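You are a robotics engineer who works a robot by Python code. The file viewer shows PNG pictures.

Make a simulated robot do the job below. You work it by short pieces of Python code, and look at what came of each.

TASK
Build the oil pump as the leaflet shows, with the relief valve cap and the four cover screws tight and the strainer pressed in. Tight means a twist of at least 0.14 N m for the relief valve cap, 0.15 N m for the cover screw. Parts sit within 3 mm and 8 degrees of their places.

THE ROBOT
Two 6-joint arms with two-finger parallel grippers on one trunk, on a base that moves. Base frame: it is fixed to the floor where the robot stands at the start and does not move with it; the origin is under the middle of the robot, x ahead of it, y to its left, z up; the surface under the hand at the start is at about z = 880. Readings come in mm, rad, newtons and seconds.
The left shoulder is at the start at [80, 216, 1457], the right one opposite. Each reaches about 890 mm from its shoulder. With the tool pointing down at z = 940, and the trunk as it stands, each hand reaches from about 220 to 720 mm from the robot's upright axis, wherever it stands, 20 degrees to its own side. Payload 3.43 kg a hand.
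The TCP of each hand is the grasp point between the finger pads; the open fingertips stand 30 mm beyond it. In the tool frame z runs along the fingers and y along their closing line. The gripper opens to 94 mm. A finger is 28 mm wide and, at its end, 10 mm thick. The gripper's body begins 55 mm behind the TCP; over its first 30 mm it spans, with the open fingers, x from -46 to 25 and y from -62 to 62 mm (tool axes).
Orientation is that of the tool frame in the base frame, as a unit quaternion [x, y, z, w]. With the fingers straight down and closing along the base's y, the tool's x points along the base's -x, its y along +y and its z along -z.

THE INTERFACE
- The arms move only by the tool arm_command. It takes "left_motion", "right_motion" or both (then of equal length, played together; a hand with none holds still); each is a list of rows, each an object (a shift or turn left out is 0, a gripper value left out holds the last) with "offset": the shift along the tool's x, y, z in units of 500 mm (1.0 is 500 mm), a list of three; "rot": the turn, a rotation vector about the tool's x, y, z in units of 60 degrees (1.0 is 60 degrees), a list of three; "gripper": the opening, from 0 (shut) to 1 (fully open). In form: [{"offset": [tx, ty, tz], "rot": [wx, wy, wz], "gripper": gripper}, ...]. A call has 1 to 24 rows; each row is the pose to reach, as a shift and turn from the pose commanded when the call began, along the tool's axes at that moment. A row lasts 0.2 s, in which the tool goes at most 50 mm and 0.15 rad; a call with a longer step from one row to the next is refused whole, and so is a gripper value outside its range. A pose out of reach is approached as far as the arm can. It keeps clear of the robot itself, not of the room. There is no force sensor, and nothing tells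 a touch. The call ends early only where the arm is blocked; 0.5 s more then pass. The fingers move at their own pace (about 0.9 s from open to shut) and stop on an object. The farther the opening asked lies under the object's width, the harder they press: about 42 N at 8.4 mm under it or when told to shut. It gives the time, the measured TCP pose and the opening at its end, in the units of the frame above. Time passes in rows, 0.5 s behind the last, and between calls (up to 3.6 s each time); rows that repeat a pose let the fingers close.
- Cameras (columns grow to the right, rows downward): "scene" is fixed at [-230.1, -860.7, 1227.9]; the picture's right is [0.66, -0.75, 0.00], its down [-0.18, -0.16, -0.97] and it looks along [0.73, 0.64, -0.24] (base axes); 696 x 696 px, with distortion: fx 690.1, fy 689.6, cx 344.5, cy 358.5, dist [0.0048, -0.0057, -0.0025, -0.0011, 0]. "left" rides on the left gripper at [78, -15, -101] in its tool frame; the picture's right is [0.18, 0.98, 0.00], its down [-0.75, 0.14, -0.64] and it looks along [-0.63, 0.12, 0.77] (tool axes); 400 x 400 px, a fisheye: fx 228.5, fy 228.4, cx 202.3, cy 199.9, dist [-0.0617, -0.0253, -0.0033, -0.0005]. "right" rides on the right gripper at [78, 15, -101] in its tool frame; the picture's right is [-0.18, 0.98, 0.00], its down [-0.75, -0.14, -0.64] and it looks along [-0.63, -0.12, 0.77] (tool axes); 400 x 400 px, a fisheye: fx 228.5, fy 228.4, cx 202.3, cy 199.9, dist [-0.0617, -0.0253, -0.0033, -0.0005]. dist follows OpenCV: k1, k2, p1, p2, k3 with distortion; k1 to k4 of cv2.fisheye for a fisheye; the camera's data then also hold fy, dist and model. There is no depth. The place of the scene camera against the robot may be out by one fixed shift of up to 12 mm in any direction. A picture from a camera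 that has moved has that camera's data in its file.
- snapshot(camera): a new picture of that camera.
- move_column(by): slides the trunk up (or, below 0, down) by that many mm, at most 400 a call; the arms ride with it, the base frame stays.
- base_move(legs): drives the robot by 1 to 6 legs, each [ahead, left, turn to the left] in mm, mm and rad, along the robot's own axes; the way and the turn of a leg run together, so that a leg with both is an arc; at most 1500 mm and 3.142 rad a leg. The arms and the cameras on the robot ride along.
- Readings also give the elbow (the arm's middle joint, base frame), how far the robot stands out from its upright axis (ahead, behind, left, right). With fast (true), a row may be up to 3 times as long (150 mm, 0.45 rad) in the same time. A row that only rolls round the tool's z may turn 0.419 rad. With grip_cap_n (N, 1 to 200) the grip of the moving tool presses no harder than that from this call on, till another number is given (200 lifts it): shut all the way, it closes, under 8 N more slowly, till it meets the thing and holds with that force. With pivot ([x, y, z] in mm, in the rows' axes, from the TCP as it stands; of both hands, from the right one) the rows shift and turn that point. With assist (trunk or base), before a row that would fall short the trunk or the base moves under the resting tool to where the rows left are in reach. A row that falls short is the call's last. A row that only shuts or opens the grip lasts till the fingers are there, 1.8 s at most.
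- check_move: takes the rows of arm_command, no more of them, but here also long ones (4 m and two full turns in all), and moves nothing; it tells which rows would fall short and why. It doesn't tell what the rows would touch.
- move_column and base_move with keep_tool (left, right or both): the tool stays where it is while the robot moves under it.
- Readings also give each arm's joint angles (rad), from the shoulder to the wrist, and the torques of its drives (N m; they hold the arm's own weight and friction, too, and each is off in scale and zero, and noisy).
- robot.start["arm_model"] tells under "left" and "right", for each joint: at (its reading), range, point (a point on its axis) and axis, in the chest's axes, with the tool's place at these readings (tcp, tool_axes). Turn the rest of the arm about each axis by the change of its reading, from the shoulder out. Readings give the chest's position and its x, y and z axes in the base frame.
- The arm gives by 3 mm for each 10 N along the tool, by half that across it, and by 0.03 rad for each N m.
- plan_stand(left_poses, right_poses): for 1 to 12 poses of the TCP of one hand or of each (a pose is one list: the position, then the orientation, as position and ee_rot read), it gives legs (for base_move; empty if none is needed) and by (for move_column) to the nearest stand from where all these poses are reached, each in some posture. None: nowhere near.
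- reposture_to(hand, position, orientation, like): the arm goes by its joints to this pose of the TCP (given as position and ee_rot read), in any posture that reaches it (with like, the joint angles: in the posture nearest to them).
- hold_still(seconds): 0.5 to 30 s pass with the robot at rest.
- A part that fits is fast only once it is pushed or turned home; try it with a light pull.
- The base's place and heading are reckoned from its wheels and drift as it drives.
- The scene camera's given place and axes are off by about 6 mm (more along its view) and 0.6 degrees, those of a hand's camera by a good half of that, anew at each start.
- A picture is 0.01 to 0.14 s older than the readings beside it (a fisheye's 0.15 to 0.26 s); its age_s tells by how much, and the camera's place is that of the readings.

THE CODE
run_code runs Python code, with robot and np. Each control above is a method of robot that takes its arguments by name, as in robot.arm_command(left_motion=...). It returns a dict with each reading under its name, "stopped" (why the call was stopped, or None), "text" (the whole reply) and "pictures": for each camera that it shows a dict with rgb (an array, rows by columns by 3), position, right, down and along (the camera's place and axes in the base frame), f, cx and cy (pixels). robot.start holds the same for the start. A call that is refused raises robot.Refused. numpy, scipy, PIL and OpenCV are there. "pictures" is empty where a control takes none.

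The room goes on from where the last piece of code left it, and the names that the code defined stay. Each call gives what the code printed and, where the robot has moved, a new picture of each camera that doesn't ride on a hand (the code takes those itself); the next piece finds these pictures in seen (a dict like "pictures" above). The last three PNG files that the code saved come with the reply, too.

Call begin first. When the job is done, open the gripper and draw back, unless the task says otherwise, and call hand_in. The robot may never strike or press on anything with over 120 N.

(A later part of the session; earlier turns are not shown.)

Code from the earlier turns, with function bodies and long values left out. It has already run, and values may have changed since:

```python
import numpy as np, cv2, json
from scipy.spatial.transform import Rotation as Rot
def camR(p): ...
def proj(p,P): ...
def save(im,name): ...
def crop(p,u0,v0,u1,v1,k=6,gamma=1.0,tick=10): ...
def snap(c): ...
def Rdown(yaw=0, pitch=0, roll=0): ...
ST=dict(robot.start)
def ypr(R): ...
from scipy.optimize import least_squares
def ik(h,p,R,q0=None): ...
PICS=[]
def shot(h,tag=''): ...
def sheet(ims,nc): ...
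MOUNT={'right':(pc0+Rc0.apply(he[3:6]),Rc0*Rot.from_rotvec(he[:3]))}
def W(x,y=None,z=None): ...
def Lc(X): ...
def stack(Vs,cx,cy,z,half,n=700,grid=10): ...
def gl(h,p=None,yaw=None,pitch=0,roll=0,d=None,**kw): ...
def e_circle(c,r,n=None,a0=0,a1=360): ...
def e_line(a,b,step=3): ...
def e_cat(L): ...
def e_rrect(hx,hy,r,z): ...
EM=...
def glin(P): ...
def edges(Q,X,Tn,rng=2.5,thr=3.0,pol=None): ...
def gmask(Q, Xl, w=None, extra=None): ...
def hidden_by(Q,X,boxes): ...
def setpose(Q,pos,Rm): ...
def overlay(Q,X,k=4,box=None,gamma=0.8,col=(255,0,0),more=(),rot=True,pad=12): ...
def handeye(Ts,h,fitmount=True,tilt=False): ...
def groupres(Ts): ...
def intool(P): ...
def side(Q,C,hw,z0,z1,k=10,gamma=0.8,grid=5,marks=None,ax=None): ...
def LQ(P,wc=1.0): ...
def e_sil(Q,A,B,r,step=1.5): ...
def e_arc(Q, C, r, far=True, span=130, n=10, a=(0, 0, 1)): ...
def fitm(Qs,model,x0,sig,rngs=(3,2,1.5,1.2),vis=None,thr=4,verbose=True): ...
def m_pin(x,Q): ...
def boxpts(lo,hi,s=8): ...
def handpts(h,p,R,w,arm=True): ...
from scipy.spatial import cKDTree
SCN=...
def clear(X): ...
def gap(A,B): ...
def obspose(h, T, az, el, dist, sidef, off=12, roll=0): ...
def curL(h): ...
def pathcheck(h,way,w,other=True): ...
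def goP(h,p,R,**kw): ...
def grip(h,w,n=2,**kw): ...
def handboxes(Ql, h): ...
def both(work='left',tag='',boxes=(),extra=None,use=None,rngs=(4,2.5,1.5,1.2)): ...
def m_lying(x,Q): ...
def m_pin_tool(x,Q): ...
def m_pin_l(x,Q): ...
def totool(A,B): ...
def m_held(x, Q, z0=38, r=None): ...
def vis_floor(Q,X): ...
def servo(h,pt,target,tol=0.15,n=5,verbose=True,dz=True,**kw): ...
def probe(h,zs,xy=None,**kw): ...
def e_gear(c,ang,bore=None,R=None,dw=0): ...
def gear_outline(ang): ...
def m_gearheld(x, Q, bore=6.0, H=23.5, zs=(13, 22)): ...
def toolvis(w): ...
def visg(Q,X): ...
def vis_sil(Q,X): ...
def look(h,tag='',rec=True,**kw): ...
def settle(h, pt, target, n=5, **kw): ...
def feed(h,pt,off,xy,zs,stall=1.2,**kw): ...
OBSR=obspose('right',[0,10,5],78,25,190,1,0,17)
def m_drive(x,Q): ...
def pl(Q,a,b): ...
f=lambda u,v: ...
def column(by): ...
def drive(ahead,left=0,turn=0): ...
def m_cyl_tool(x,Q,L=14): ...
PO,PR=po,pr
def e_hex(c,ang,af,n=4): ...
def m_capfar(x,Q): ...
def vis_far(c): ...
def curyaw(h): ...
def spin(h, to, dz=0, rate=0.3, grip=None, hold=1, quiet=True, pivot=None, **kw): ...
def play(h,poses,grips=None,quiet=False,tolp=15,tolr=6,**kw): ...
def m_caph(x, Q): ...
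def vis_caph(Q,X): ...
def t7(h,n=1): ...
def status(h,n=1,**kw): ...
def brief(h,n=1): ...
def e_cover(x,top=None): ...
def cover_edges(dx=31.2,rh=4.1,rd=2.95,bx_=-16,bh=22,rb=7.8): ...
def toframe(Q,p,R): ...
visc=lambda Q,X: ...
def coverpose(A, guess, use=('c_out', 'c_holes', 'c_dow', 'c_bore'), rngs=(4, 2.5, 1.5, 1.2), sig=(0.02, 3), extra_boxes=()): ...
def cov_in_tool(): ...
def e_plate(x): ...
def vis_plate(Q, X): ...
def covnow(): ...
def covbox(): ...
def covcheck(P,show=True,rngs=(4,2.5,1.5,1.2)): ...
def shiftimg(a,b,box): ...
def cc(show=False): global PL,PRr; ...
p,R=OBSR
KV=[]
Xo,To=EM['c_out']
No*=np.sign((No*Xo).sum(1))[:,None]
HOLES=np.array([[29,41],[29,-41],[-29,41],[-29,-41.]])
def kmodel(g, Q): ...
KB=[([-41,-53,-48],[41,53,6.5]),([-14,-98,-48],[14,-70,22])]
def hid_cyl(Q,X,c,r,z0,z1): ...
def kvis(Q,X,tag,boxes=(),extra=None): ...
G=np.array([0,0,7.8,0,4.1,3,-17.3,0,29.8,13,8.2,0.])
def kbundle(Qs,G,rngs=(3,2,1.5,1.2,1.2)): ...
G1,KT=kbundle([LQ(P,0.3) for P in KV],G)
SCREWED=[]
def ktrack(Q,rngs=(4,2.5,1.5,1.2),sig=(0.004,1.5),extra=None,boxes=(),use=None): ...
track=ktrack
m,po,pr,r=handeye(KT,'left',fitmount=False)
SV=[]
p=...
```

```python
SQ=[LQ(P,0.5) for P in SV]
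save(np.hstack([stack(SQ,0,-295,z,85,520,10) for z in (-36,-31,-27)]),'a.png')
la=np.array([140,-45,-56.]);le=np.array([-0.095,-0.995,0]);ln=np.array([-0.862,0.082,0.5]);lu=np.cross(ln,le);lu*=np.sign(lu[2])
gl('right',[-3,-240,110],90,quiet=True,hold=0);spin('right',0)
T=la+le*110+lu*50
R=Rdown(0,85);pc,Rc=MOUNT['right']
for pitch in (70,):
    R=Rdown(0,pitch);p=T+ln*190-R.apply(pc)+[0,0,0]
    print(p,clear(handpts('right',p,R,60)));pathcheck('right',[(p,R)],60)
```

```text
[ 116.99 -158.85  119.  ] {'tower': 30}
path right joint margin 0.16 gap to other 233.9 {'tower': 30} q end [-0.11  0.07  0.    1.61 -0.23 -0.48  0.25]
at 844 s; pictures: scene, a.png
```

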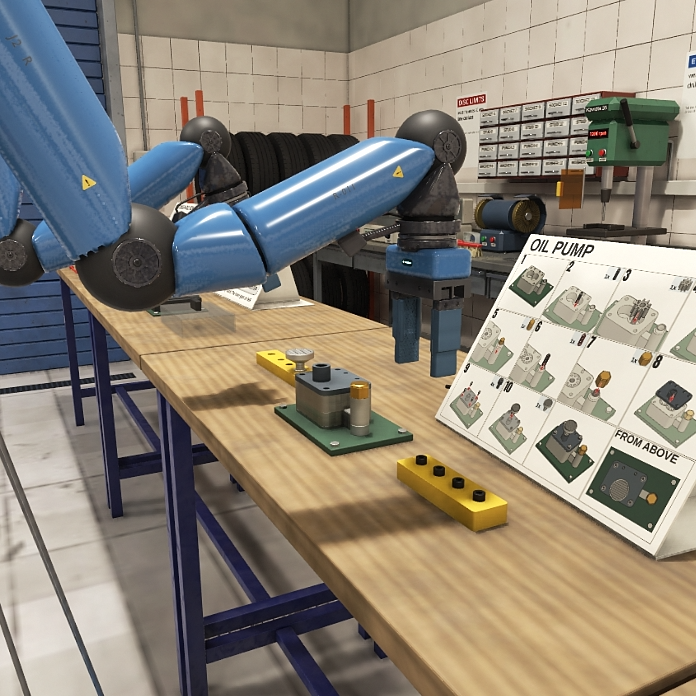

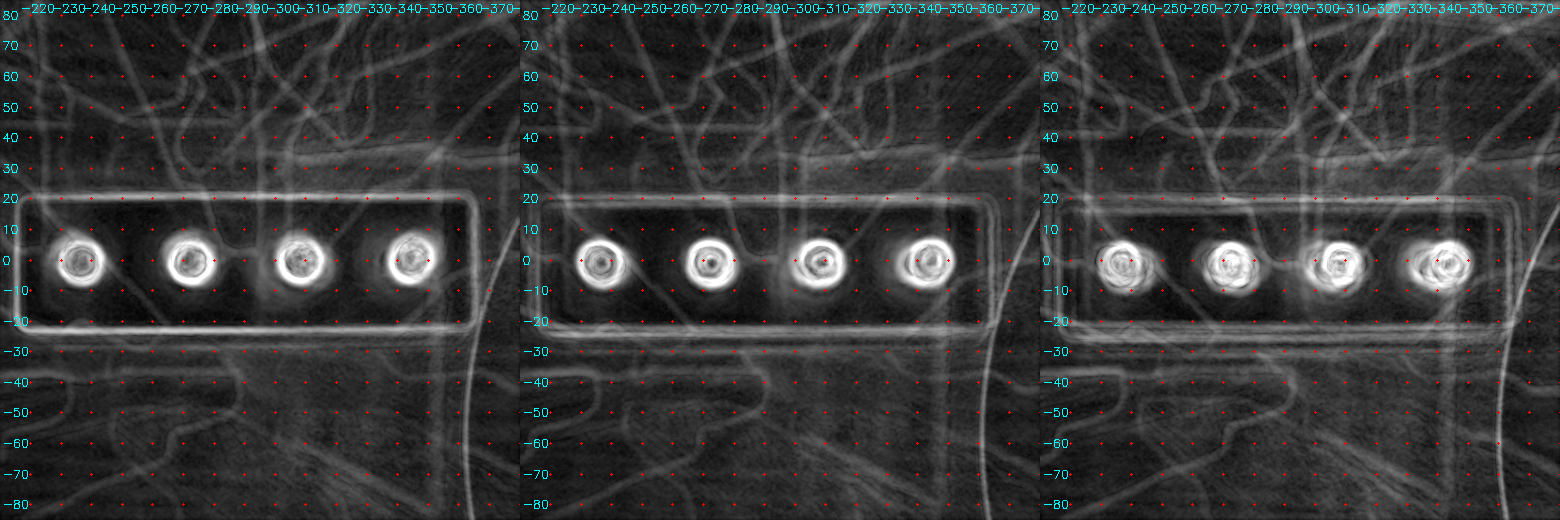

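```python
from collections import Counter
print(Counter((P['h'],P['tag']) for P in PICS))
def leafview(Q,u0,u1,v0,v1,k=5):
    U,V=np.meshgrid(np.arange(u0,u1,1/k),np.arange(v1,v0,-1/k));X=la+U[...,None]*le+V[...,None]*lu
    uv=proj(Q,X).astype(np.float32);return cv2.remap(Q['rgb'],uv[...,0],uv[...,1],cv2.INTER_CUBIC)
best=[]
for P in PICS:
    if P['h']=='scene' or P['id']>120: continue
    try: Q=LQ(P)
    except Exception as e: continue
    T=la+le*55+lu*50;uv=proj(Q,T[None])[0];D=T-Q['position'];d=np.linalg.norm(D)
    if np.hypot(*(uv-200))<170 and uv[1]<215: best.append((d/max(0.05,-D@ln/d)**.5,P['id'],P['tag']))
best.sort();print(best[:8])
save(sheet([leafview(LQ(PICS[b[1]]),-30,230,-20,140,3) for b in best[:4]],2),'a.png')
```

```text
Counter({('left', ''): 72, ('right', ''): 68, ('left', 'cover'): 21, ('left', 'calL'): 18, ('right', 'cal'): 16, ('right', 'cover'): 16, ('left', 'touch'): 15, ('right', 'cap'): 10, ('right', 'servo'): 9, ('left', 'cover held'): 9, ('left', 'closed'): 9, ('right', 'idler'): 8, ('right', 'screws'): 8, ('left', 'survL'): 6, ('left', 'plunger'): 6, ('right', 'survR'): 5, ('left', 'pin'): 5, ('right', 'pin'): 5, ('left', 'far'): 5, ('left', 'spring'): 5, ('left', 'cap'): 5, ('left', 'idler'): 4, ('left', 'drive'): 4, ('left', 'reloc'): 4, ('right', 'reloc'): 3, ('left', 'pinlying'): 2, ('right', 'idler held'): 2, ('right', 'drive'): 2, ('right', 'cap pre'): 2, ('left', 'pin pre'): 1, ('left', 'pin pre2'): 1, ('left', 'pin gripped'): 1, ('left', 'pin lifted'): 1, ('right', 'touch'): 1, ('right', 'idler pre'): 1, ('left', 'drive pre'): 1, ('left', 'drive held'): 1, ('left', 'pl pre'): 1, ('right', 'plunger'): 1, ('left', 'spring pre'): 1, ('right', 'spring'): 1, ('left', 'spring in'): 1, ('right', 'spring in'): 1, ('right', 'capdone'):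 1, ('left', 'capdone'): 1, ('left', 'cover above'): 1, ('right', 'cover above'): 1, ('left', 'cover on'): 1, ('right', 'cover on'): 1})
[(np.float64(274.2758452595869), 36, 'calL'), (np.float64(278.6137624333976), 23, 'calL'), (np.float64(294.4037686688244), 24, 'calL'), (np.float64(296.5443845117552), 5, 'cal'), (np.float64(303.0580157514268), 87, 'pin'), (np.float64(304.80535049003157), 34, 'calL'), (np.float64(305.4679887653803), 3, 'cal'), (np.float64(310.91228381715615), 13, 'cal')]
at 844 s; pictures: a.png
```

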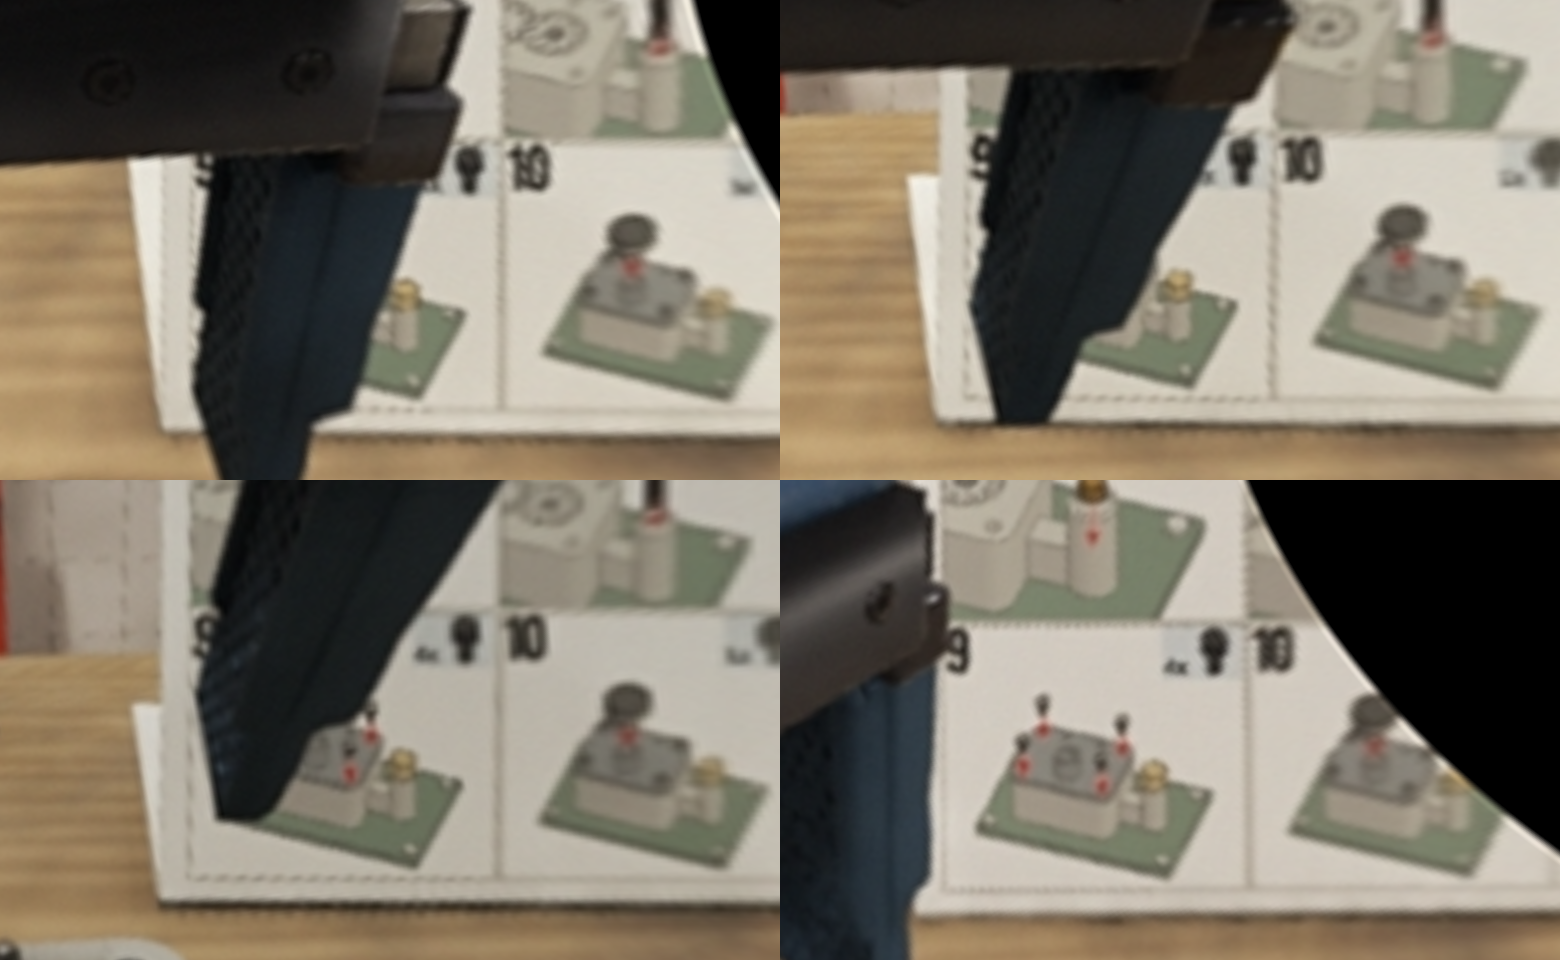

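```python
SV2=[]
gl('right',[0,-250,60],0,quiet=True,hold=0,grip=40)
for p,yaw in [([0,-240,15],0),([0,-236,15],45),([0,-236,15],90),([0,-272,15],90),([0,-272,15],135),([0,-308,15],90)]:
    gl('right',p,curyaw('right'),quiet=True,hold=0,step=20);spin('right',yaw,hold=2);SV2.append(shot('right','screws'))
SQ2=[LQ(P,0.5) for P in SV2]
save(sheet([side(Q,(-0.5,-236),18,-48,-18,12) for Q in SQ2[:4]]+[side(Q,(-0.5,-272),18,-48,-18,12) for Q in (SQ2[0],SQ2[4])],3),'a.png')
```

```text
at 856 s; pictures: scene, a.png
```

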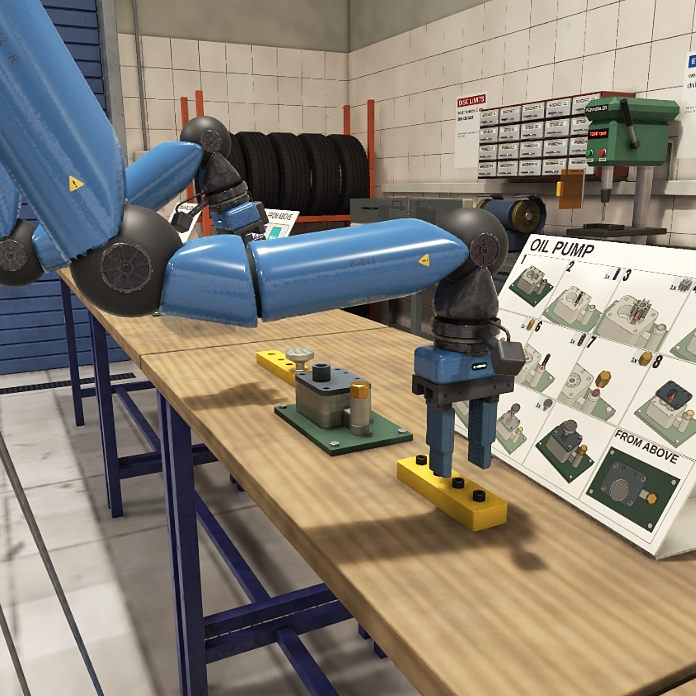

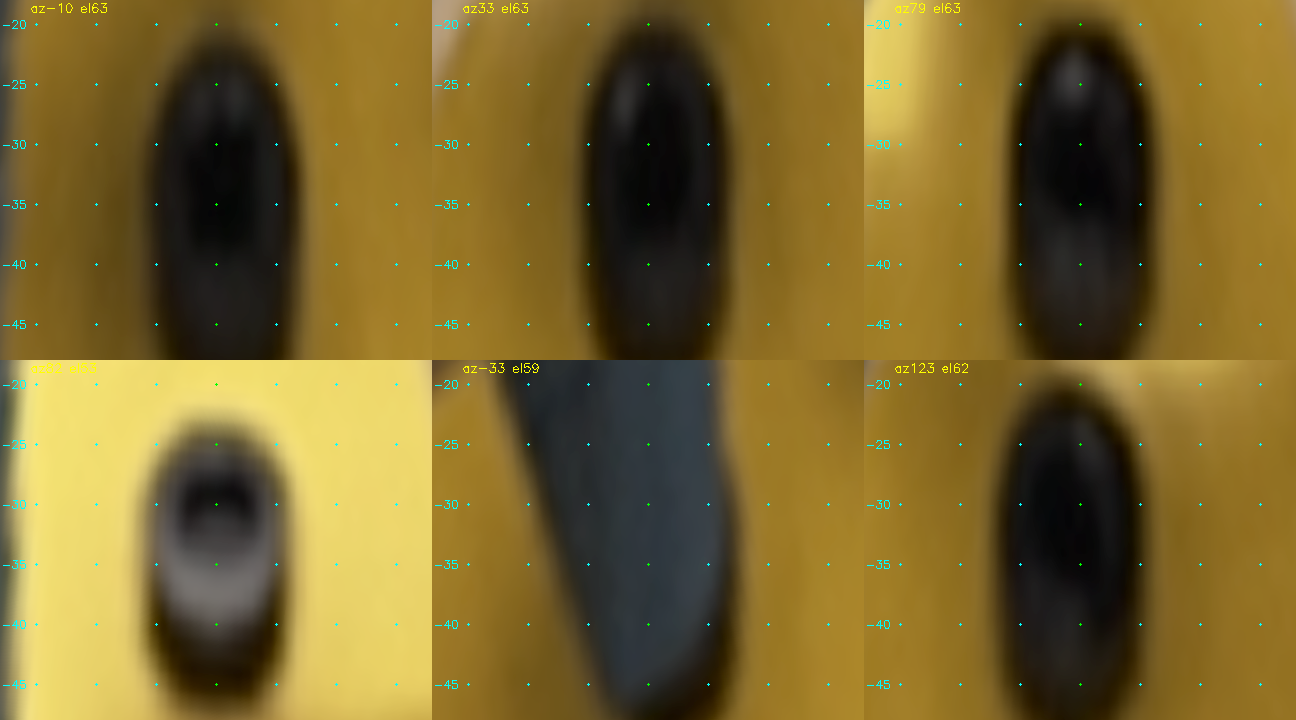

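```python
def m_head(x,y,z0,z1,r,Q):
    return e_cat([e_sil(Q,[x,y,z0+1],[x,y,z1-1],r,3),e_arc(Q,[x,y,z1-0.3],r-0.3,True,170,10),e_arc(Q,[x,y,z0],r,False,170,10)])
def rmodel(g,Q,present=(0,1,2,3)):
    # rack: cx,cy,z,yaw,halfw,halfl ; head h, r ; 4x(x,y)
    hw,hl=g[4],g[5];Rz=Rot.from_euler('z',g[3],degrees=True);t=(np.arange(24)+.5)/24*2-1;s=(np.arange(8)+.5)/8*2-1
    X=np.vstack([np.stack([k*hw+0*t,t*(hl-5),0*t],1) for k in(1,-1)]+[np.stack([s*(hw-5),k*hl+0*s,0*s],1) for k in(1,-1)])
    T=np.vstack([np.tile([0,1.,0],(48,1)),np.tile([1.,0,0],(16,1))]);N=np.vstack([np.tile([k,0,0.],(24,1)) for k in(1,-1)]+[np.tile([0,k,0.],(8,1)) for k in(1,-1)])
    X=g[:3]+Rz.apply(X);T=Rz.apply(T);keep=((X-Q['position'])*N).sum(1)>0
    L=[(X,T)]+[m_head(g[8+2*i],g[9+2*i],g[2],g[2]+g[6],g[7],Q) for i in range(4)]
    X,T=e_cat(L);tag=np.r_[np.zeros(64),np.repeat([1,2,3,4],26)];return X,T,tag,np.r_[keep,np.repeat([i in present for i in range(4)],26)]
def bundle(Qs,G,model,sigG,vis,rngs=(4,3,2,1.5,1.2),sp=(0.002,0.6)):
    N=len(Qs);K=len(G);x=np.r_[G,np.zeros(6*N)];R0=[camR(Q).T for Q in Qs]
    mk=lambda i,x:setpose(Qs[i],Qs[i]['position']+x[K+6*i+3:K+6*i+6],Rot.from_rotvec(x[K+6*i:K+6*i+3]).as_matrix()@R0[i])
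    from scipy.sparse import lil_matrix
    for rng in rngs:
        O=[]
        for i in range(N):
            Q=mk(i,x);X,T,tag,keep=model(x[:K],Q);keep=keep&vis(Q,X);uv,n,ok,mag=edges(Q,X,T,rng);ok&=keep;O.append((uv[ok],n[ok],ok,np.minimum(mag/15,1)[ok],tag[ok]))
        def f(x):
            out=[]
            for i,o in enumerate(O):
                Q=mk(i,x);out.append(((proj(Q,model(x[:K],Q)[0][o[2]])-o[0])*o[1]).sum(1)*o[3]/0.4)
            e=x[K:].reshape(-1,6);return np.r_[np.concatenate(out),(e/np.r_[[sp[0]]*3,[sp[1]]*3]).ravel(),(x[:K]-G)/sigG]
        M=sum(len(o[0]) for o in O);S=lil_matrix((M+6*N+K,len(x)));a=0
        for i,o in enumerate(O): S[a:a+len(o[0]),:K]=1;S[a:a+len(o[0]),K+6*i:K+6*i+6]=1;a+=len(o[0])
        for j in range(6*N): S[M+j,K+j]=1
        for j in range(K): S[M+6*N+j,j]=1
        from scipy.optimize._numdiff import approx_derivative,group_columns
        grp=group_columns(S);jac=lambda x:approx_derivative(f,x,method='2-point',abs_step=1e-5,sparsity=(S,grp)).toarray()
        s=least_squares(f,x,jac=jac,loss='cauchy' if rng<2 else 'soft_l1',f_scale=1.5,x_scale='jac',max_nfev=12);x=s.x
    sd=np.sqrt(np.diag(np.linalg.inv(s.jac.T@s.jac)));tg=np.concatenate([o[4] for o in O]);r=s.fun[:len(tg)]*.4
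    print('G',x[:K],'\nsd',sd[:K]);print({int(k):(int((tg==k).sum()),round(float(1.48*np.median(np.abs(r[tg==k]))),2)) for k in np.unique(tg)})
    out=[]
    for i in range(N):
        U=mk(i,x);pc,Rc=MOUNT[U['h']];U['tR']=Rot.from_matrix(camR(U).T)*Rc.inv();U['tp']=U['position']-U['tR'].apply(pc);U['ok']=O[i][2];out.append(U)
    return x[:K],out
RG=np.array([-0.8,-290,-38,0,22,75,7,6.3,-0.5,-236,-0.5,-272,-0.5,-308,-0.5,-344.])
RG,RT=bundle(SQ+SQ2,RG,rmodel,np.full(16,3.),lambda Q,X:gmask(Q,X))
for U in RT: print(U['tp']-Lc(U['cp']),np.degrees((U['tR']*(PR.inv()*U['cR']).inv()).as_rotvec()))
save(np.hstack([overlay(U,rmodel(RG,U)[0][U['ok']],4,box=(100,20,300,220),gamma=0.7) for U in (RT[8],RT[11])]),'a.png')
S=snap('scene');save(crop(S,390,440,520,540,8,0.8,10),'b.png')
```

```text
G [  -1.02 -290.83  -36.5    -0.23   21.88   74.63    8.02    6.28   -0.71 -236.92   -0.84 -272.87   -0.97 -308.73   -1.11 -344.62] 
sd [0.26 0.21 0.51 0.06 0.06 0.2  0.1  0.02 0.26 0.26 0.26 0.21 0.26 0.21 0.26 0.24]
{0: (563, 0.15), 1: (310, 0.24), 2: (339, 0.12), 3: (349, 0.12), 4: (338, 0.24)}
[ 1.42 -0.31 -0.4 ] [-0.02  0.31  0.07]
[ 0.76 -0.41 -0.86] [-0.05  0.3   0.12]
[ 1.54 -0.27 -1.09] [-0.14  0.21 -0.32]
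[ 0.96  0.05 -0.73] [-0.07  0.13 -0.5 ]
[ 1.05  0.31 -1.37] [-0.07  0.1   0.13]
[ 1.26 -0.45 -1.1 ] [-0.06  0.08 -0.57]
[ 1.06  0.02 -0.5 ] [-0.12  0.14 -0.82]
[ 0.06  0.22 -0.89] [-0.11  0.1   0.29]
[1.56 0.25 0.02] [-0.06  0.24  0.16]
[ 0.96  0.   -0.45] [ 0.16  0.18 -0.3 ]
[ 0.65 -0.42 -0.79] [ 0.03  0.35 -0.33]
[ 0.76 -0.22 -0.33] [ 0.09  0.3  -0.06]
[ 0.78 -0.01 -0.4 ] [0.13 0.29 0.27]
[ 0.46 -0.26 -0.49] [0.2  0.06 0.75]
at 856 s; pictures: a.png, b.png
```

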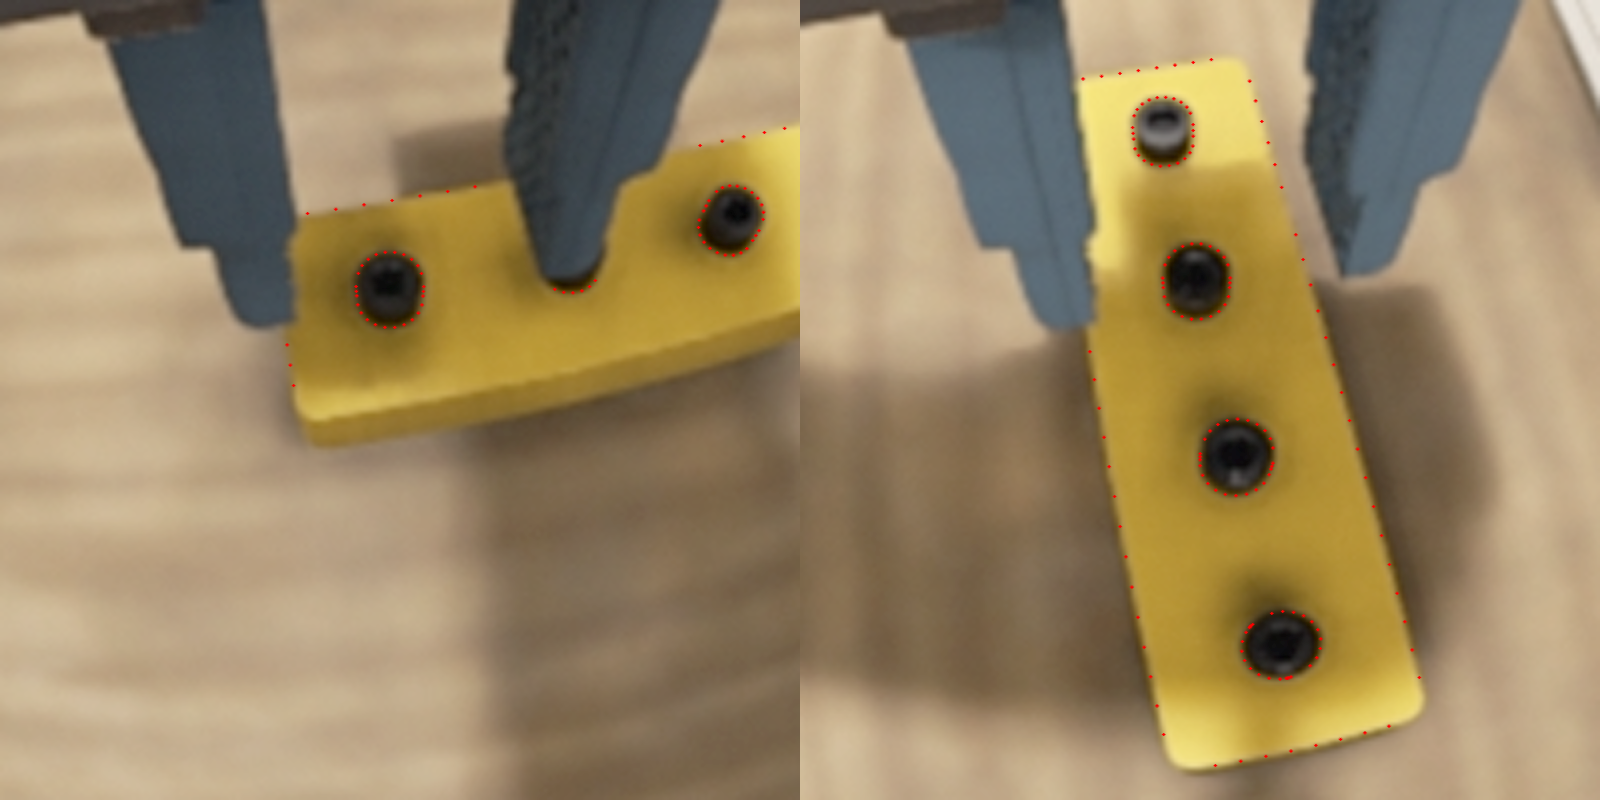

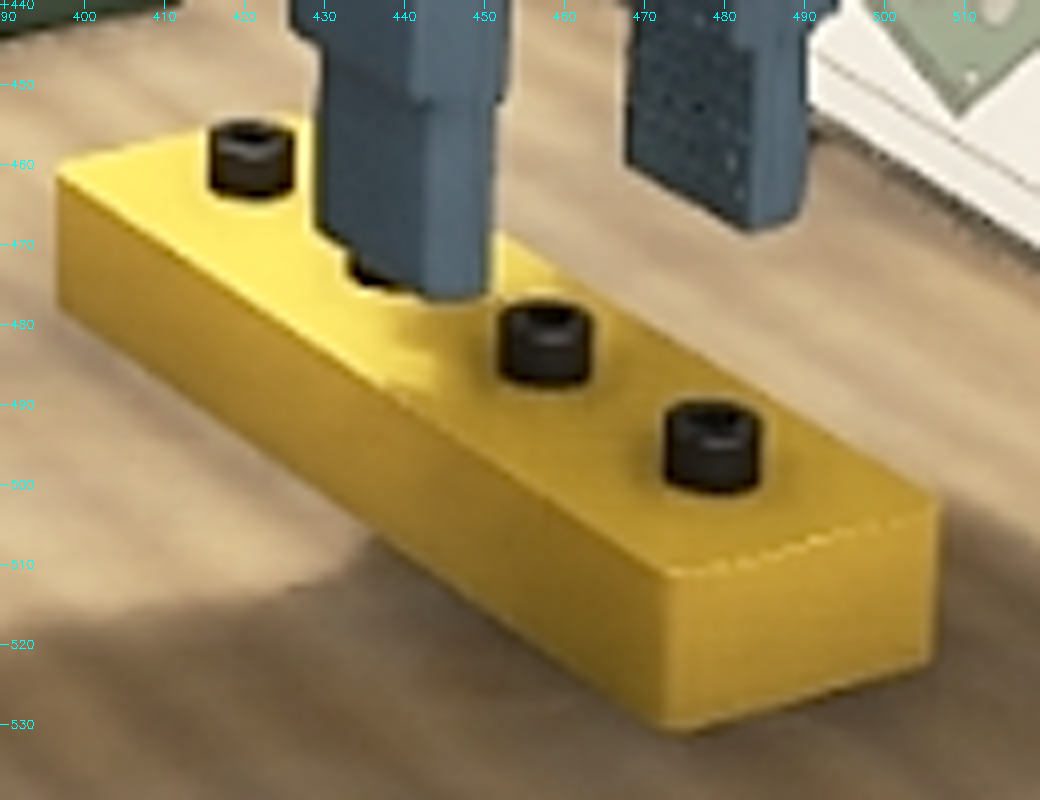

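```python
def gtrack(Q,X,Tn,rngs=(3,2,1.5,1.2),sig=(0.003,1.5)):
    R0=camR(Q).T;p0=np.array(Q['position']);x=np.zeros(6)
    mk=lambda x:setpose(Q,p0+x[3:],Rot.from_rotvec(x[:3]).as_matrix()@R0)
    for rng in rngs:
        uv,n,ok,mag=edges(mk(x),X,Tn,rng);wt=np.minimum(mag/15,1)[ok]
        f=lambda x:np.r_[((proj(mk(x),X[ok])-uv[ok])*n[ok]).sum(1)*wt/0.3,x[:3]/sig[0],x[3:]/sig[1]]
        s=least_squares(f,x,loss='cauchy' if rng<2 else 'soft_l1',f_scale=1.5,x_scale=[.002]*3+[.5]*3);x=s.x
    U=mk(x);r=s.fun[:-6]*0.3;U['fit']=(int(ok.sum()),round(float(1.48*np.median(np.abs(r))),2));U['obs']=(X[ok],uv[ok],n[ok],wt)
    pc,Rc=MOUNT[Q['h']];U['tR']=Rot.from_matrix(camR(U).T)*Rc.inv();U['tp']=U['position']-U['tR'].apply(pc)
    return U
PRESENT=[0,1,2,3]
def rlook(h='right',present=None):
    Q=LQ(shot(h,'rack'),0.4);X,T,tag,keep=rmodel(RG,Q,PRESENT if present is None else present);keep=keep&gmask(Q,X);return gtrack(Q,X[keep],T[keep])
AX=np.array([0.6,-0.35,28.])
def screw_approach(i,yaw=90,gap_=0.9):
    c=RG[8+2*i:10+2*i];E=[np.array([0.8,0,-0.4])];R=Rdown(yaw);zt=RG[2]+31.15+gap_
    tgt=lambda z:np.r_[c-R.apply(AX)[:2],z]
    gl('right',tgt(20),curyaw('right'),quiet=True,hold=0,grip=24,step=25);spin('right',yaw)
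    for z in (zt+11,zt+4,zt+2,zt+0.6):
        gl('right',tgt(z)-np.mean(E,0),yaw,quiet=True,hold=3,step=6);A=rlook();E.append(A['tp']+A['tR'].apply(AX)-R.apply(AX)-curL('right')[0])
        print(' head in tool',A['tR'].inv().apply(np.r_[c,RG[2]]-A['tp']),'off',E[-1],ypr(A['tR']),A['fit'])
    gl('right',tgt(zt)-np.mean(E[1:],0),yaw,quiet=True,hold=3,step=3);A=rlook()
    hb=A['tR'].inv().apply(np.r_[c,RG[2]]-A['tp']);print(' head base in tool',hb,ST['right_width']);return A,hb
A,hb=screw_approach(0)
save(overlay(A,A['obs'][0],5,box=(120,40,290,210),gamma=0.7),'a.png');S=snap('scene');save(crop(S,380,420,470,490,10,0.8,10),'b.png')
```

```text
head in tool [ 0.93 -0.37 43.13] off [ 0.76  0.34 -0.32] [90.2  -0.06 -0.08] (147, 0.13)
 head in tool [ 0.08 -0.39 36.44] off [ 0.74 -0.35  0.03] [90.24 -0.01 -0.01] (145, 0.25)
 head in tool [ 0.01 -0.11 34.1 ] off [ 1.   -0.6  -0.18] [90.23  0.03 -0.04] (145, 0.26)
 head in tool [ 0.47 -0.86 32.64] off [ 0.31 -0.28 -0.23] [90.24  0.   -0.07] (145, 0.26)
 head base in tool [ 0.41 -0.32 32.24] 24.1
at 863 s; pictures: scene, a.png, b.png
```

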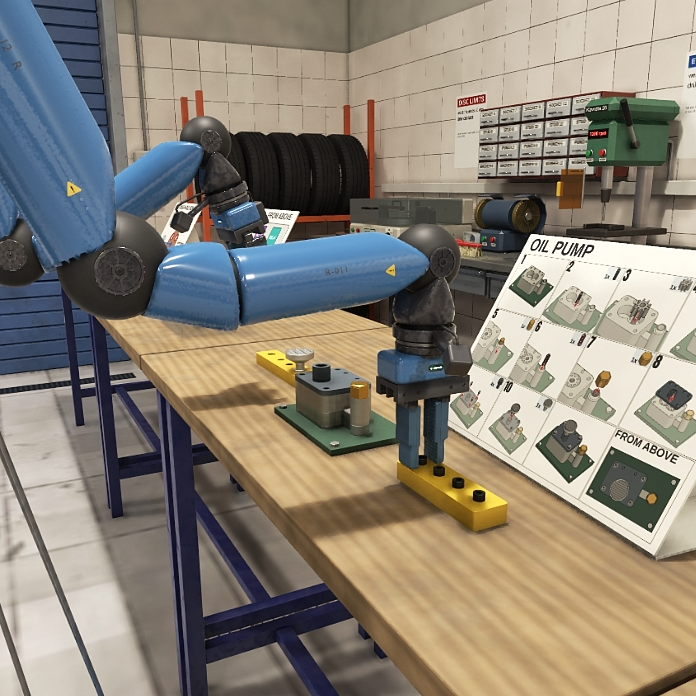

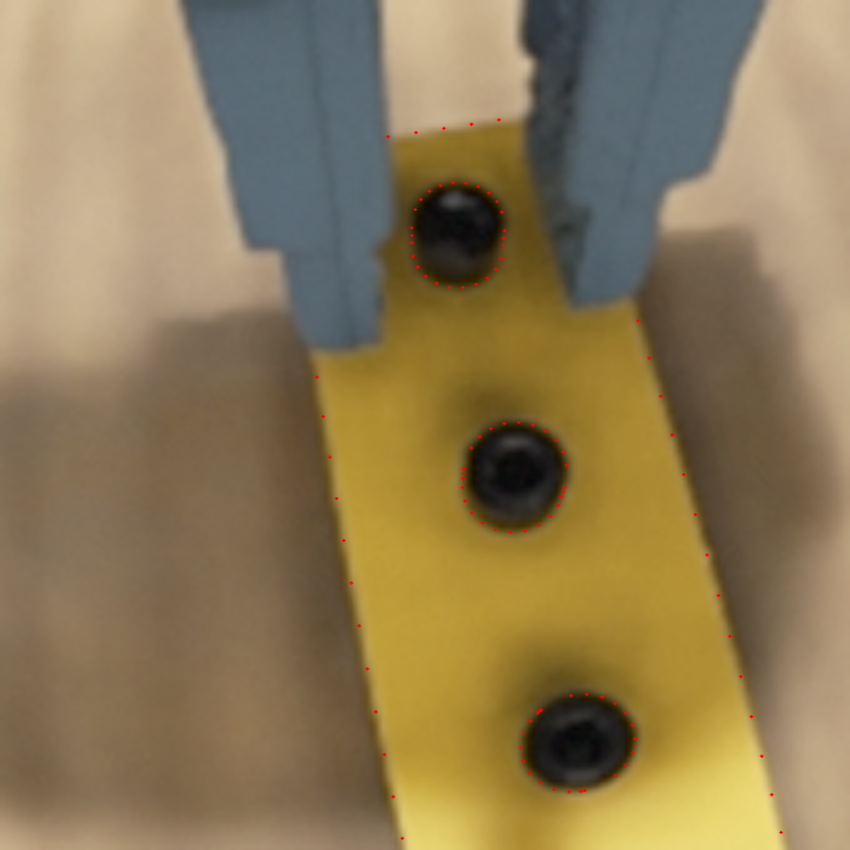

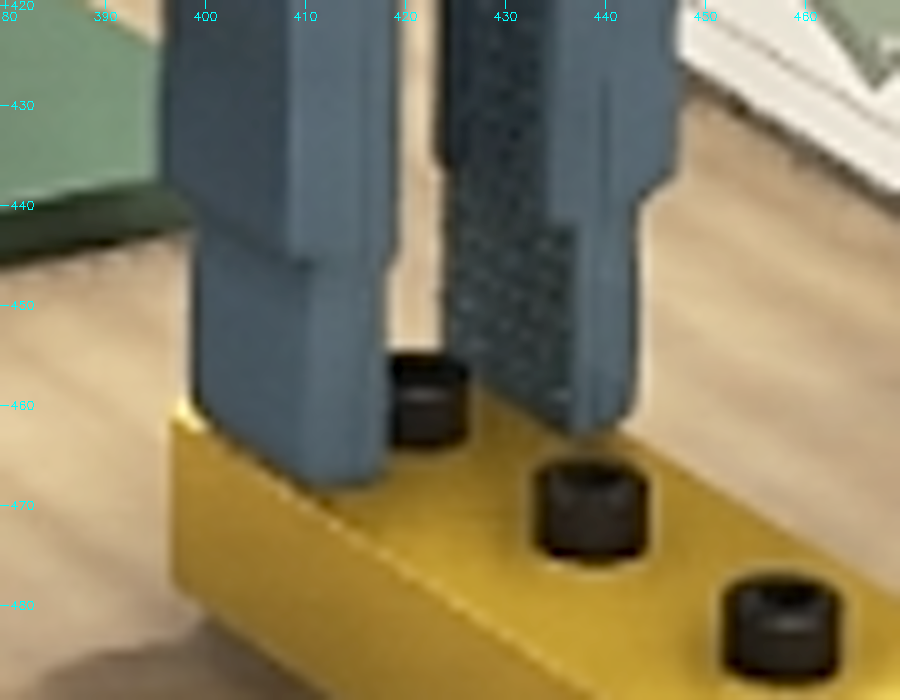

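```python
gl('right',d=[0,0,-0.45],quiet=True,hold=2);A=rlook();print('base in tool',A['tR'].inv().apply(np.r_[RG[8:10],RG[2]]-A['tp']))
grip('right',0,7,grip_cap_n=12);P0=shot('right','screw held');S0=snap('scene')
ims=[crop(P0,170,110,250,190,5,0.6,0)];sc=[crop(S0,390,410,460,480,6,0.8,0)]
for dz in (4,8,14):
    gl('right',d=[0,0,dz],quiet=True,hold=3,step=4);P=shot('right','screw held');S=snap('scene');print(ST['right_width'])
    ims.append(crop(P,170,110,250,190,5,0.6,0));sc.append(crop(S,390,410,460,480,6,0.8,0))
save(np.hstack([i[::-1,::-1] for i in ims]),'a.png');save(np.hstack(sc),'b.png')
```

```text
base in tool [ 0.42 -0.36 32.15]
right t=866.1 cmdL=[  -1.76 -236.1    -4.73] ypr=[90. -0.  0.] err=[ 0.31  0.92 -0.68] rerr=[-0.19  0.13  0.1 ] w=12.9 q=[ 0.07  0.28  1.38 -0.   -1.66 -1.65] 
12.9
12.9
12.9
at 870 s; pictures: scene, a.png, b.png
```

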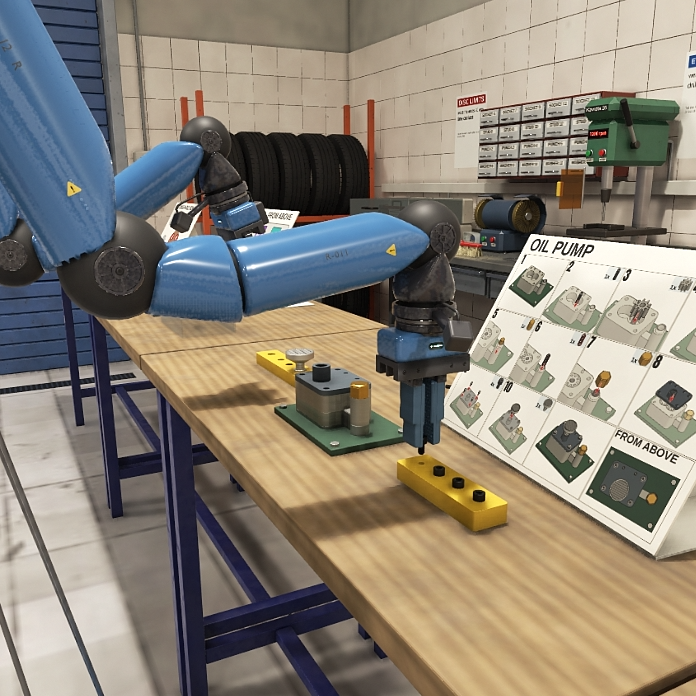

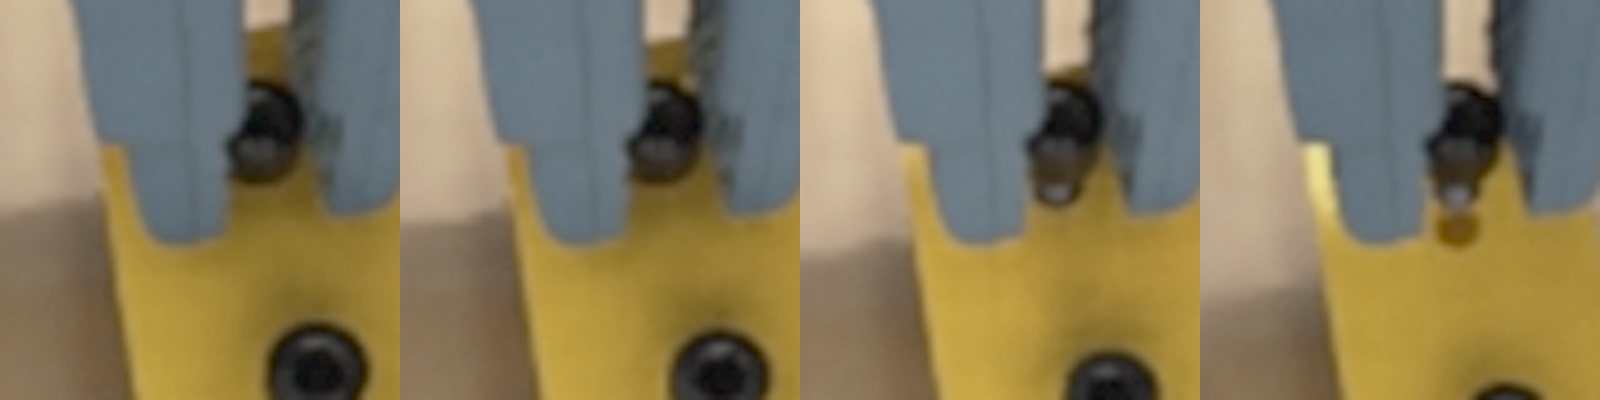

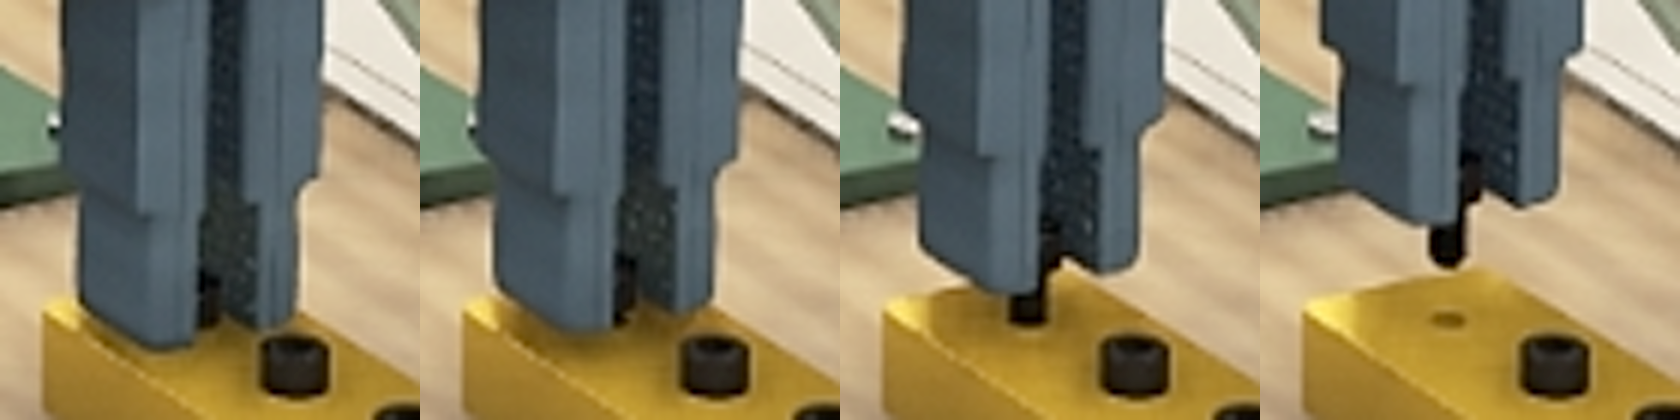

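```python
def m_screw(x,Q):
    # head base centre x,y,z (tool), tip offset dx,dy, length, shank r
    b=np.array(x[:3]);a=np.array([x[3],x[4],x[5]]);u=a/np.linalg.norm(a);tip=b+a
    return e_cat([e_arc(Q,b-u*7.7,6.0,True,170,10,u),e_arc(Q,b,6.3,False,170,12,u),e_sil(Q,b+u*6,tip-u*1,x[6],5),e_arc(Q,tip-u*0.5,x[6]-0.3,False,160,8,u)])
def held_screw(P,x0,sig):
    Q=intool(P);tv=toolvis(P['w']-0.6)
    def vis(Q,X):
        v=tv(Q,X);v[10:22]&=np.abs(np.arange(12)-5.5)>3.2;return v
    x=fitm([Q],m_screw,x0,sig,vis=vis,rngs=(2,1.5,1.2));X=m_screw(x,Q)[0];return x,overlay(Q,X[vis(Q,X)],8,box=(180,115,240,175),gamma=0.6)
xs,im=held_screw(P,[0.42,-0.36,32.15,0,0,15,3.4],[0.2,0.3,0.1,0.1,1,3,0.5]);save(im,'a.png')
def sweep(c,zs=(38,56)):
    return np.vstack([handpts('right',np.r_[c,z],Rdown(y),24,arm=(y==0)) for z in zs for y in range(-180,180,20)])
OBSH={}
for c in HOLES:
    tr=cKDTree(sweep(c));best=[]
    for az in (-120,-105,-90,-75,-60,-45,-30,-15):
      for el in (12,20):
        for sf in (1,-1):
          for dist in (190,220):
            for roll in (0,30):
              p,R=obspose('left',np.r_[c,14],az,el,dist,sf,0,roll);q,e,m=ik('left',W(p),PR*R)
              if e>0.5 or m<0.3: continue
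              B=handpts('left',p,R,0);cl=clear(B);g=tr.query(B)[0].min()
              cam=p+R.apply(MOUNT['left'][0]);hid=hid_cyl({'position':cam},np.array([np.r_[c,9]]),(-17.3,0),20,0,32)[0]
              if min(list(cl.values())+[45])>=22 and g>30 and not hid: best.append((dist+el*2-min(g,50),az,el,sf,dist,roll,round(m,2),round(g),cl,p.round(0)))
    best.sort(key=lambda b:b[0]);print(c,len(best))
    for b in best[:5]: print('  ',b[1:])
```

```text
fit [ 0.11 -0.26 32.12  0.01 -0.26 14.15  3.7 ] sd [0.13 0.09 0.1  0.1  0.13 0.56 0.09] n [25] res 0.27
[29. 41.] 16
   (-30, 12, -1, 190, 0, np.float64(0.98), 45, {'table': 28, 'rackL': 26}, array([-13., 156.,  22.]))
   (-15, 12, -1, 190, 0, np.float64(0.58), 42, {'table': 28, 'rackL': 44}, array([-41., 141.,  22.]))
   (-75, 12, 1, 190, 0, np.float64(0.53), 32, {'body': 39, 'rackL': 26}, array([-70., 107.,  45.]))
   (-75, 12, 1, 220, 0, np.float64(0.44), 50, {'rackL': 33}, array([-77., 135.,  51.]))
   (-30, 12, -1, 220, 0, np.float64(0.91), 64, {'table': 35, 'rackL': 28}, array([-38., 170.,  28.]))
[ 29. -41.] 5
   (-15, 12, 1, 190, 0, np.float64(0.9), 32, {'body': 41, 'tower': 33}, array([-77., -94.,  45.]))
   (-75, 12, 1, 220, 0, np.float64(0.67), 50, {'body': 31, 'rackL': 38, 'boss': 30}, array([-77.,  53.,  51.]))
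   (-90, 12, 1, 220, 0, np.float64(0.37), 49, {'body': 26, 'rackL': 27, 'boss': 36}, array([-49.,  77.,  51.]))
   (-15, 12, 1, 220, 0, np.float64(0.83), 41, {}, array([-106.,  -86.,   51.]))
   (-15, 12, -1, 220, 30, np.float64(0.6), 38, {'body': 38, 'boss': 36}, array([-63.,  60.,  68.]))
[-29.  41.] 18
   (-30, 12, -1, 190, 0, np.float64(0.83), 45, {'table': 28}, array([-71., 156.,  22.]))
   (-15, 12, -1, 190, 0, np.float64(0.71), 42, {'table': 28}, array([-99., 141.,  22.]))
   (-45, 12, -1, 190, 0, np.float64(0.98), 42, {'table': 28, 'rackL': 39}, array([-40., 163.,  22.]))
   (-15, 12, 1, 190, 0, np.float64(0.84), 32, {}, array([-135.,  -12.,   45.]))
   (-45, 12, -1, 220, 0, np.float64(0.89), 62, {'table': 35}, array([-61., 183.,  28.]))
[-29. -41.] 17
   (-15, 12, -1, 190, 0, np.float64(0.8), 42, {'table': 28, 'body': 30}, array([-99.,  59.,  22.]))
   (-75, 12, 1, 190, 0, np.float64(0.77), 32, {}, array([-128.,   25.,   45.]))
   (-60, 12, -1, 220, 0, np.float64(0.85), 63, {'table': 35, 'body': 22, 'rackL': 26}, array([-23., 105.,  28.]))
   (-45, 12, -1, 220, 0, np.float64(0.93), 62, {'table': 35, 'body': 23}, array([-61., 101.,  28.]))
   (-30, 12, -1, 220, 0, np.float64(0.76), 64, {'table': 35, 'body': 39}, array([-96.,  88.,  28.]))
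at 870 s; pictures: a.png
```

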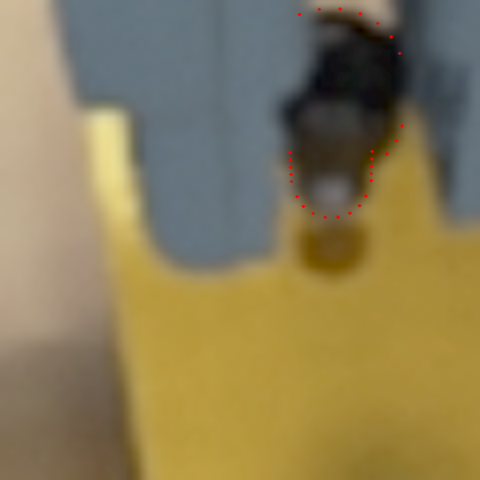

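```python
def obsfor(c,az=-15,el=16,sf=-1,dist=195,roll=0):
    p,R=obspose('left',np.r_[c,14],az,el,dist,sf,0,roll);B=handpts('left',p,R,0);q,e,m=ik('left',W(p),PR*R)
    print(c,p,'gap to sweep',gap(sweep(c),B),clear(B),'margin',round(m,2),q);return p,R
OB=[obsfor(HOLES[0]),obsfor(HOLES[1],-15,14,-1,225,25),obsfor(HOLES[2]),obsfor(HOLES[3])]
p,R=OB[3];pathcheck('left',[(p+[-10,60,100],R),(p,R)],0);print(ST['left_joint angles'])
```

```text
[29. 41.] [-45.1 141.9  30.1] gap to sweep 36.0 {'table': 41} margin 0.83 [-0.16 -0.32  0.    1.67  1.03 -0.11  0.52]
[ 29. -41.] [-66.37  63.01  67.08] gap to sweep 42.4 {'body': 37, 'boss': 39} margin 0.79 [-0.53 -0.33  0.    1.77  2.01  0.29 -0.83]
[-29.  41.] [-103.1  141.9   30.1] gap to sweep 36.0 {'table': 41} margin 0.69 [-0.22 -0.47  0.    1.76  1.45 -0.04  0.11]
[-29. -41.] [-103.1   59.9   30.1] gap to sweep 36.0 {'table': 41, 'body': 36} margin 0.77 [-0.63 -0.38  0.    1.71  1.73  0.36 -0.06]
path left joint margin -0.08 gap to other 173.3 {'table': 41, 'body': 36} q end [-0.63 -0.38  0.    1.71 -1.42 -0.36  3.08]
[-0.084, 0.075, 0.0, 2.108, -0.031, -1.834, 0.072]
at 870 s; pictures: none, as the robot has not moved
```

```python
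for c in HOLES:
    tr=cKDTree(sweep(c));best=[]
    for az in (-100,-90,-75,-60,-45,-30):
      for el in (14,20):
        for sf in (1,-1):
          for dist in (195,220,245):
            for roll in (0,25):
              p,R=obspose('left',np.r_[c,14],az,el,dist,sf,0,roll);q,e,m=ik('left',W(p),PR*R)
              if e>0.5 or m<0.3 or q[5]>-0.3: continue
              B=handpts('left',p,R,0);cl=clear(B);g=tr.query(B)[0].min()
              cam=p+R.apply(MOUNT['left'][0]);hid=hid_cyl({'position':cam},np.array([np.r_[c,9]]),(-17.3,0),19,0,32)[0]
              if min(list(cl.values())+[45])>=22 and g>30 and not hid: best.append((dist+el*2-min(g,50),az,el,sf,dist,roll,round(float(m),2),round(g),cl,p.round(0),q[4:].round(1)))
    best.sort(key=lambda b:b[0]);print(c,len(best))
    for b in best[:6]: print('  ',b[1:])
```

```text
[29. 41.] 18
   (-30, 14, -1, 195, 0, 0.96, 44, {'table': 35, 'rackL': 27}, array([-17., 158.,  27.]), array([ 1.5, -0.6, -0.1]))
   (-30, 14, -1, 220, 0, 0.9, 60, {'table': 41, 'rackL': 30}, array([-38., 170.,  33.]), array([ 1.5, -0.7, -0.1]))
   (-45, 14, -1, 220, 25, 0.96, 41, {'rackL': 40}, array([  2., 175.,  66.]), array([ 1.3, -1. , -0.4]))
   (-30, 14, -1, 220, 25, 0.85, 40, {}, array([-32., 164.,  66.]), array([ 1.3, -0.7, -0.3]))
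   (-30, 20, -1, 220, 0, 0.85, 49, {'rackL': 36}, array([-36., 169.,  45.]), array([ 1.2, -0.7,  0.3]))
   (-45, 20, -1, 220, 0, 0.95, 47, {'rackL': 28}, array([ -0., 181.,  45.]), array([ 1.2, -1.1,  0.1]))
[ 29. -41.] 5
   (-60, 14, -1, 220, 25, 0.88, 41, {'body': 40, 'rackL': 25}, array([38., 96., 66.]), array([ 1.4, -1.1, -0.5]))
   (-60, 14, -1, 245, 25, 0.82, 47, {'rackL': 26}, array([ 25., 117.,  72.]), array([ 1.3, -1.2, -0.5]))
   (-75, 20, -1, 220, 25, 0.65, 31, {'rackL': 38}, array([74., 83., 78.]), array([ 1.2, -1.4, -0.5]))
   (-75, 20, -1, 245, 25, 0.59, 36, {'rackL': 42}, array([ 68., 106.,  86.]), array([ 1.2, -1.4, -0.5]))
   (-60, 20, -1, 245, 25, 0.81, 34, {}, array([ 29., 111.,  86.]), array([ 1.2, -1.2, -0.3]))
[-29.  41.] 28
   (-30, 14, -1, 195, 0, 0.81, 44, {'table': 35}, array([-75., 158.,  27.]), array([ 1.5, -0.6, -0.1]))
   (-45, 14, -1, 195, 0, 0.98, 40, {'table': 35, 'rackL': 39}, array([-43., 166.,  27.]), array([ 1.4, -1. , -0.1]))
   (-60, 14, -1, 220, 0, 0.64, 58, {'table': 41, 'rackL': 23}, array([-22., 186.,  33.]), array([ 1.4, -1.4, -0.2]))
   (-45, 14, -1, 220, 0, 0.9, 58, {'table': 41}, array([-60., 183.,  33.]), array([ 1.4, -1.1, -0.1]))
   (-30, 14, -1, 220, 0, 0.75, 60, {'table': 41}, array([-96., 170.,  33.]), array([ 1.5, -0.7, -0.1]))
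   (-45, 14, -1, 220, 25, 0.89, 41, {}, array([-56., 175.,  66.]), array([ 1.4, -1.1, -0.4]))
[-29. -41.] 29
   (-30, 14, 1, 195, 0, 0.85, 31, {}, array([-148.,  -62.,   49.]), array([-1.4, -0.4, -0.1]))
   (-60, 14, -1, 220, 0, 0.85, 58, {'table': 41, 'body': 23, 'rackL': 26}, array([-22., 104.,  33.]), array([ 1.4, -1.2, -0.1]))
   (-45, 14, -1, 220, 0, 0.92, 58, {'table': 41, 'body': 24}, array([-60., 101.,  33.]), array([ 1.4, -0.8, -0.1]))
   (-30, 14, 1, 220, 0, 0.79, 44, {}, array([-169.,  -50.,   55.]), array([-1.4, -0.5, -0.1]))
   (-45, 14, -1, 220, 25, 0.86, 41, {'body': 40}, array([-56.,  93.,  66.]), array([ 1.3, -0.8, -0.4]))
   (-60, 14, -1, 220, 25, 0.86, 41, {'body': 40, 'rackL': 41}, array([-20.,  96.,  66.]), array([ 1.3, -1.2, -0.4]))
at 870 s; pictures: none, as the robot has not moved
```

```python
OB=[obsfor(HOLES[0],-45,14,-1,220,22),obsfor(HOLES[1],-60,15,-1,230,25),obsfor(HOLES[2],-45,14,-1,220,22),obsfor(HOLES[3],-45,14,-1,220,22)]
p,R=OB[3];pathcheck('left',[(p+[-10,60,80],R),(p,R)],0)
```

```text
[29. 41.] [  1.93 176.78  61.99] gap to sweep 44.3 {'rackL': 36} margin 0.96 [ 0.27 -0.05  0.    1.51  1.35 -1.05 -0.38]
[ 29. -41.] [ 33.17 103.35  70.45] gap to sweep 42.8 {'rackL': 28} margin 0.86 [ 0.12  0.12  0.    1.35  1.33 -1.15 -0.43]
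[-29.  41.] [-56.07 176.78  61.99] gap to sweep 44.3 {} margin 0.91 [ 0.33 -0.21  0.    1.66  1.36 -1.1  -0.4 ]
[-29. -41.] [-56.07  94.78  61.99] gap to sweep 44.3 {'body': 37} margin 0.88 [ 0.03 -0.25  0.    1.69  1.35 -0.8  -0.32]
path left joint margin 0.26 gap to other 252.3 {'body': 37} q end [ 0.03 -0.25  0.    1.69  1.35 -0.8  -0.32]
at 870 s; pictures: none, as the robot has not moved
```

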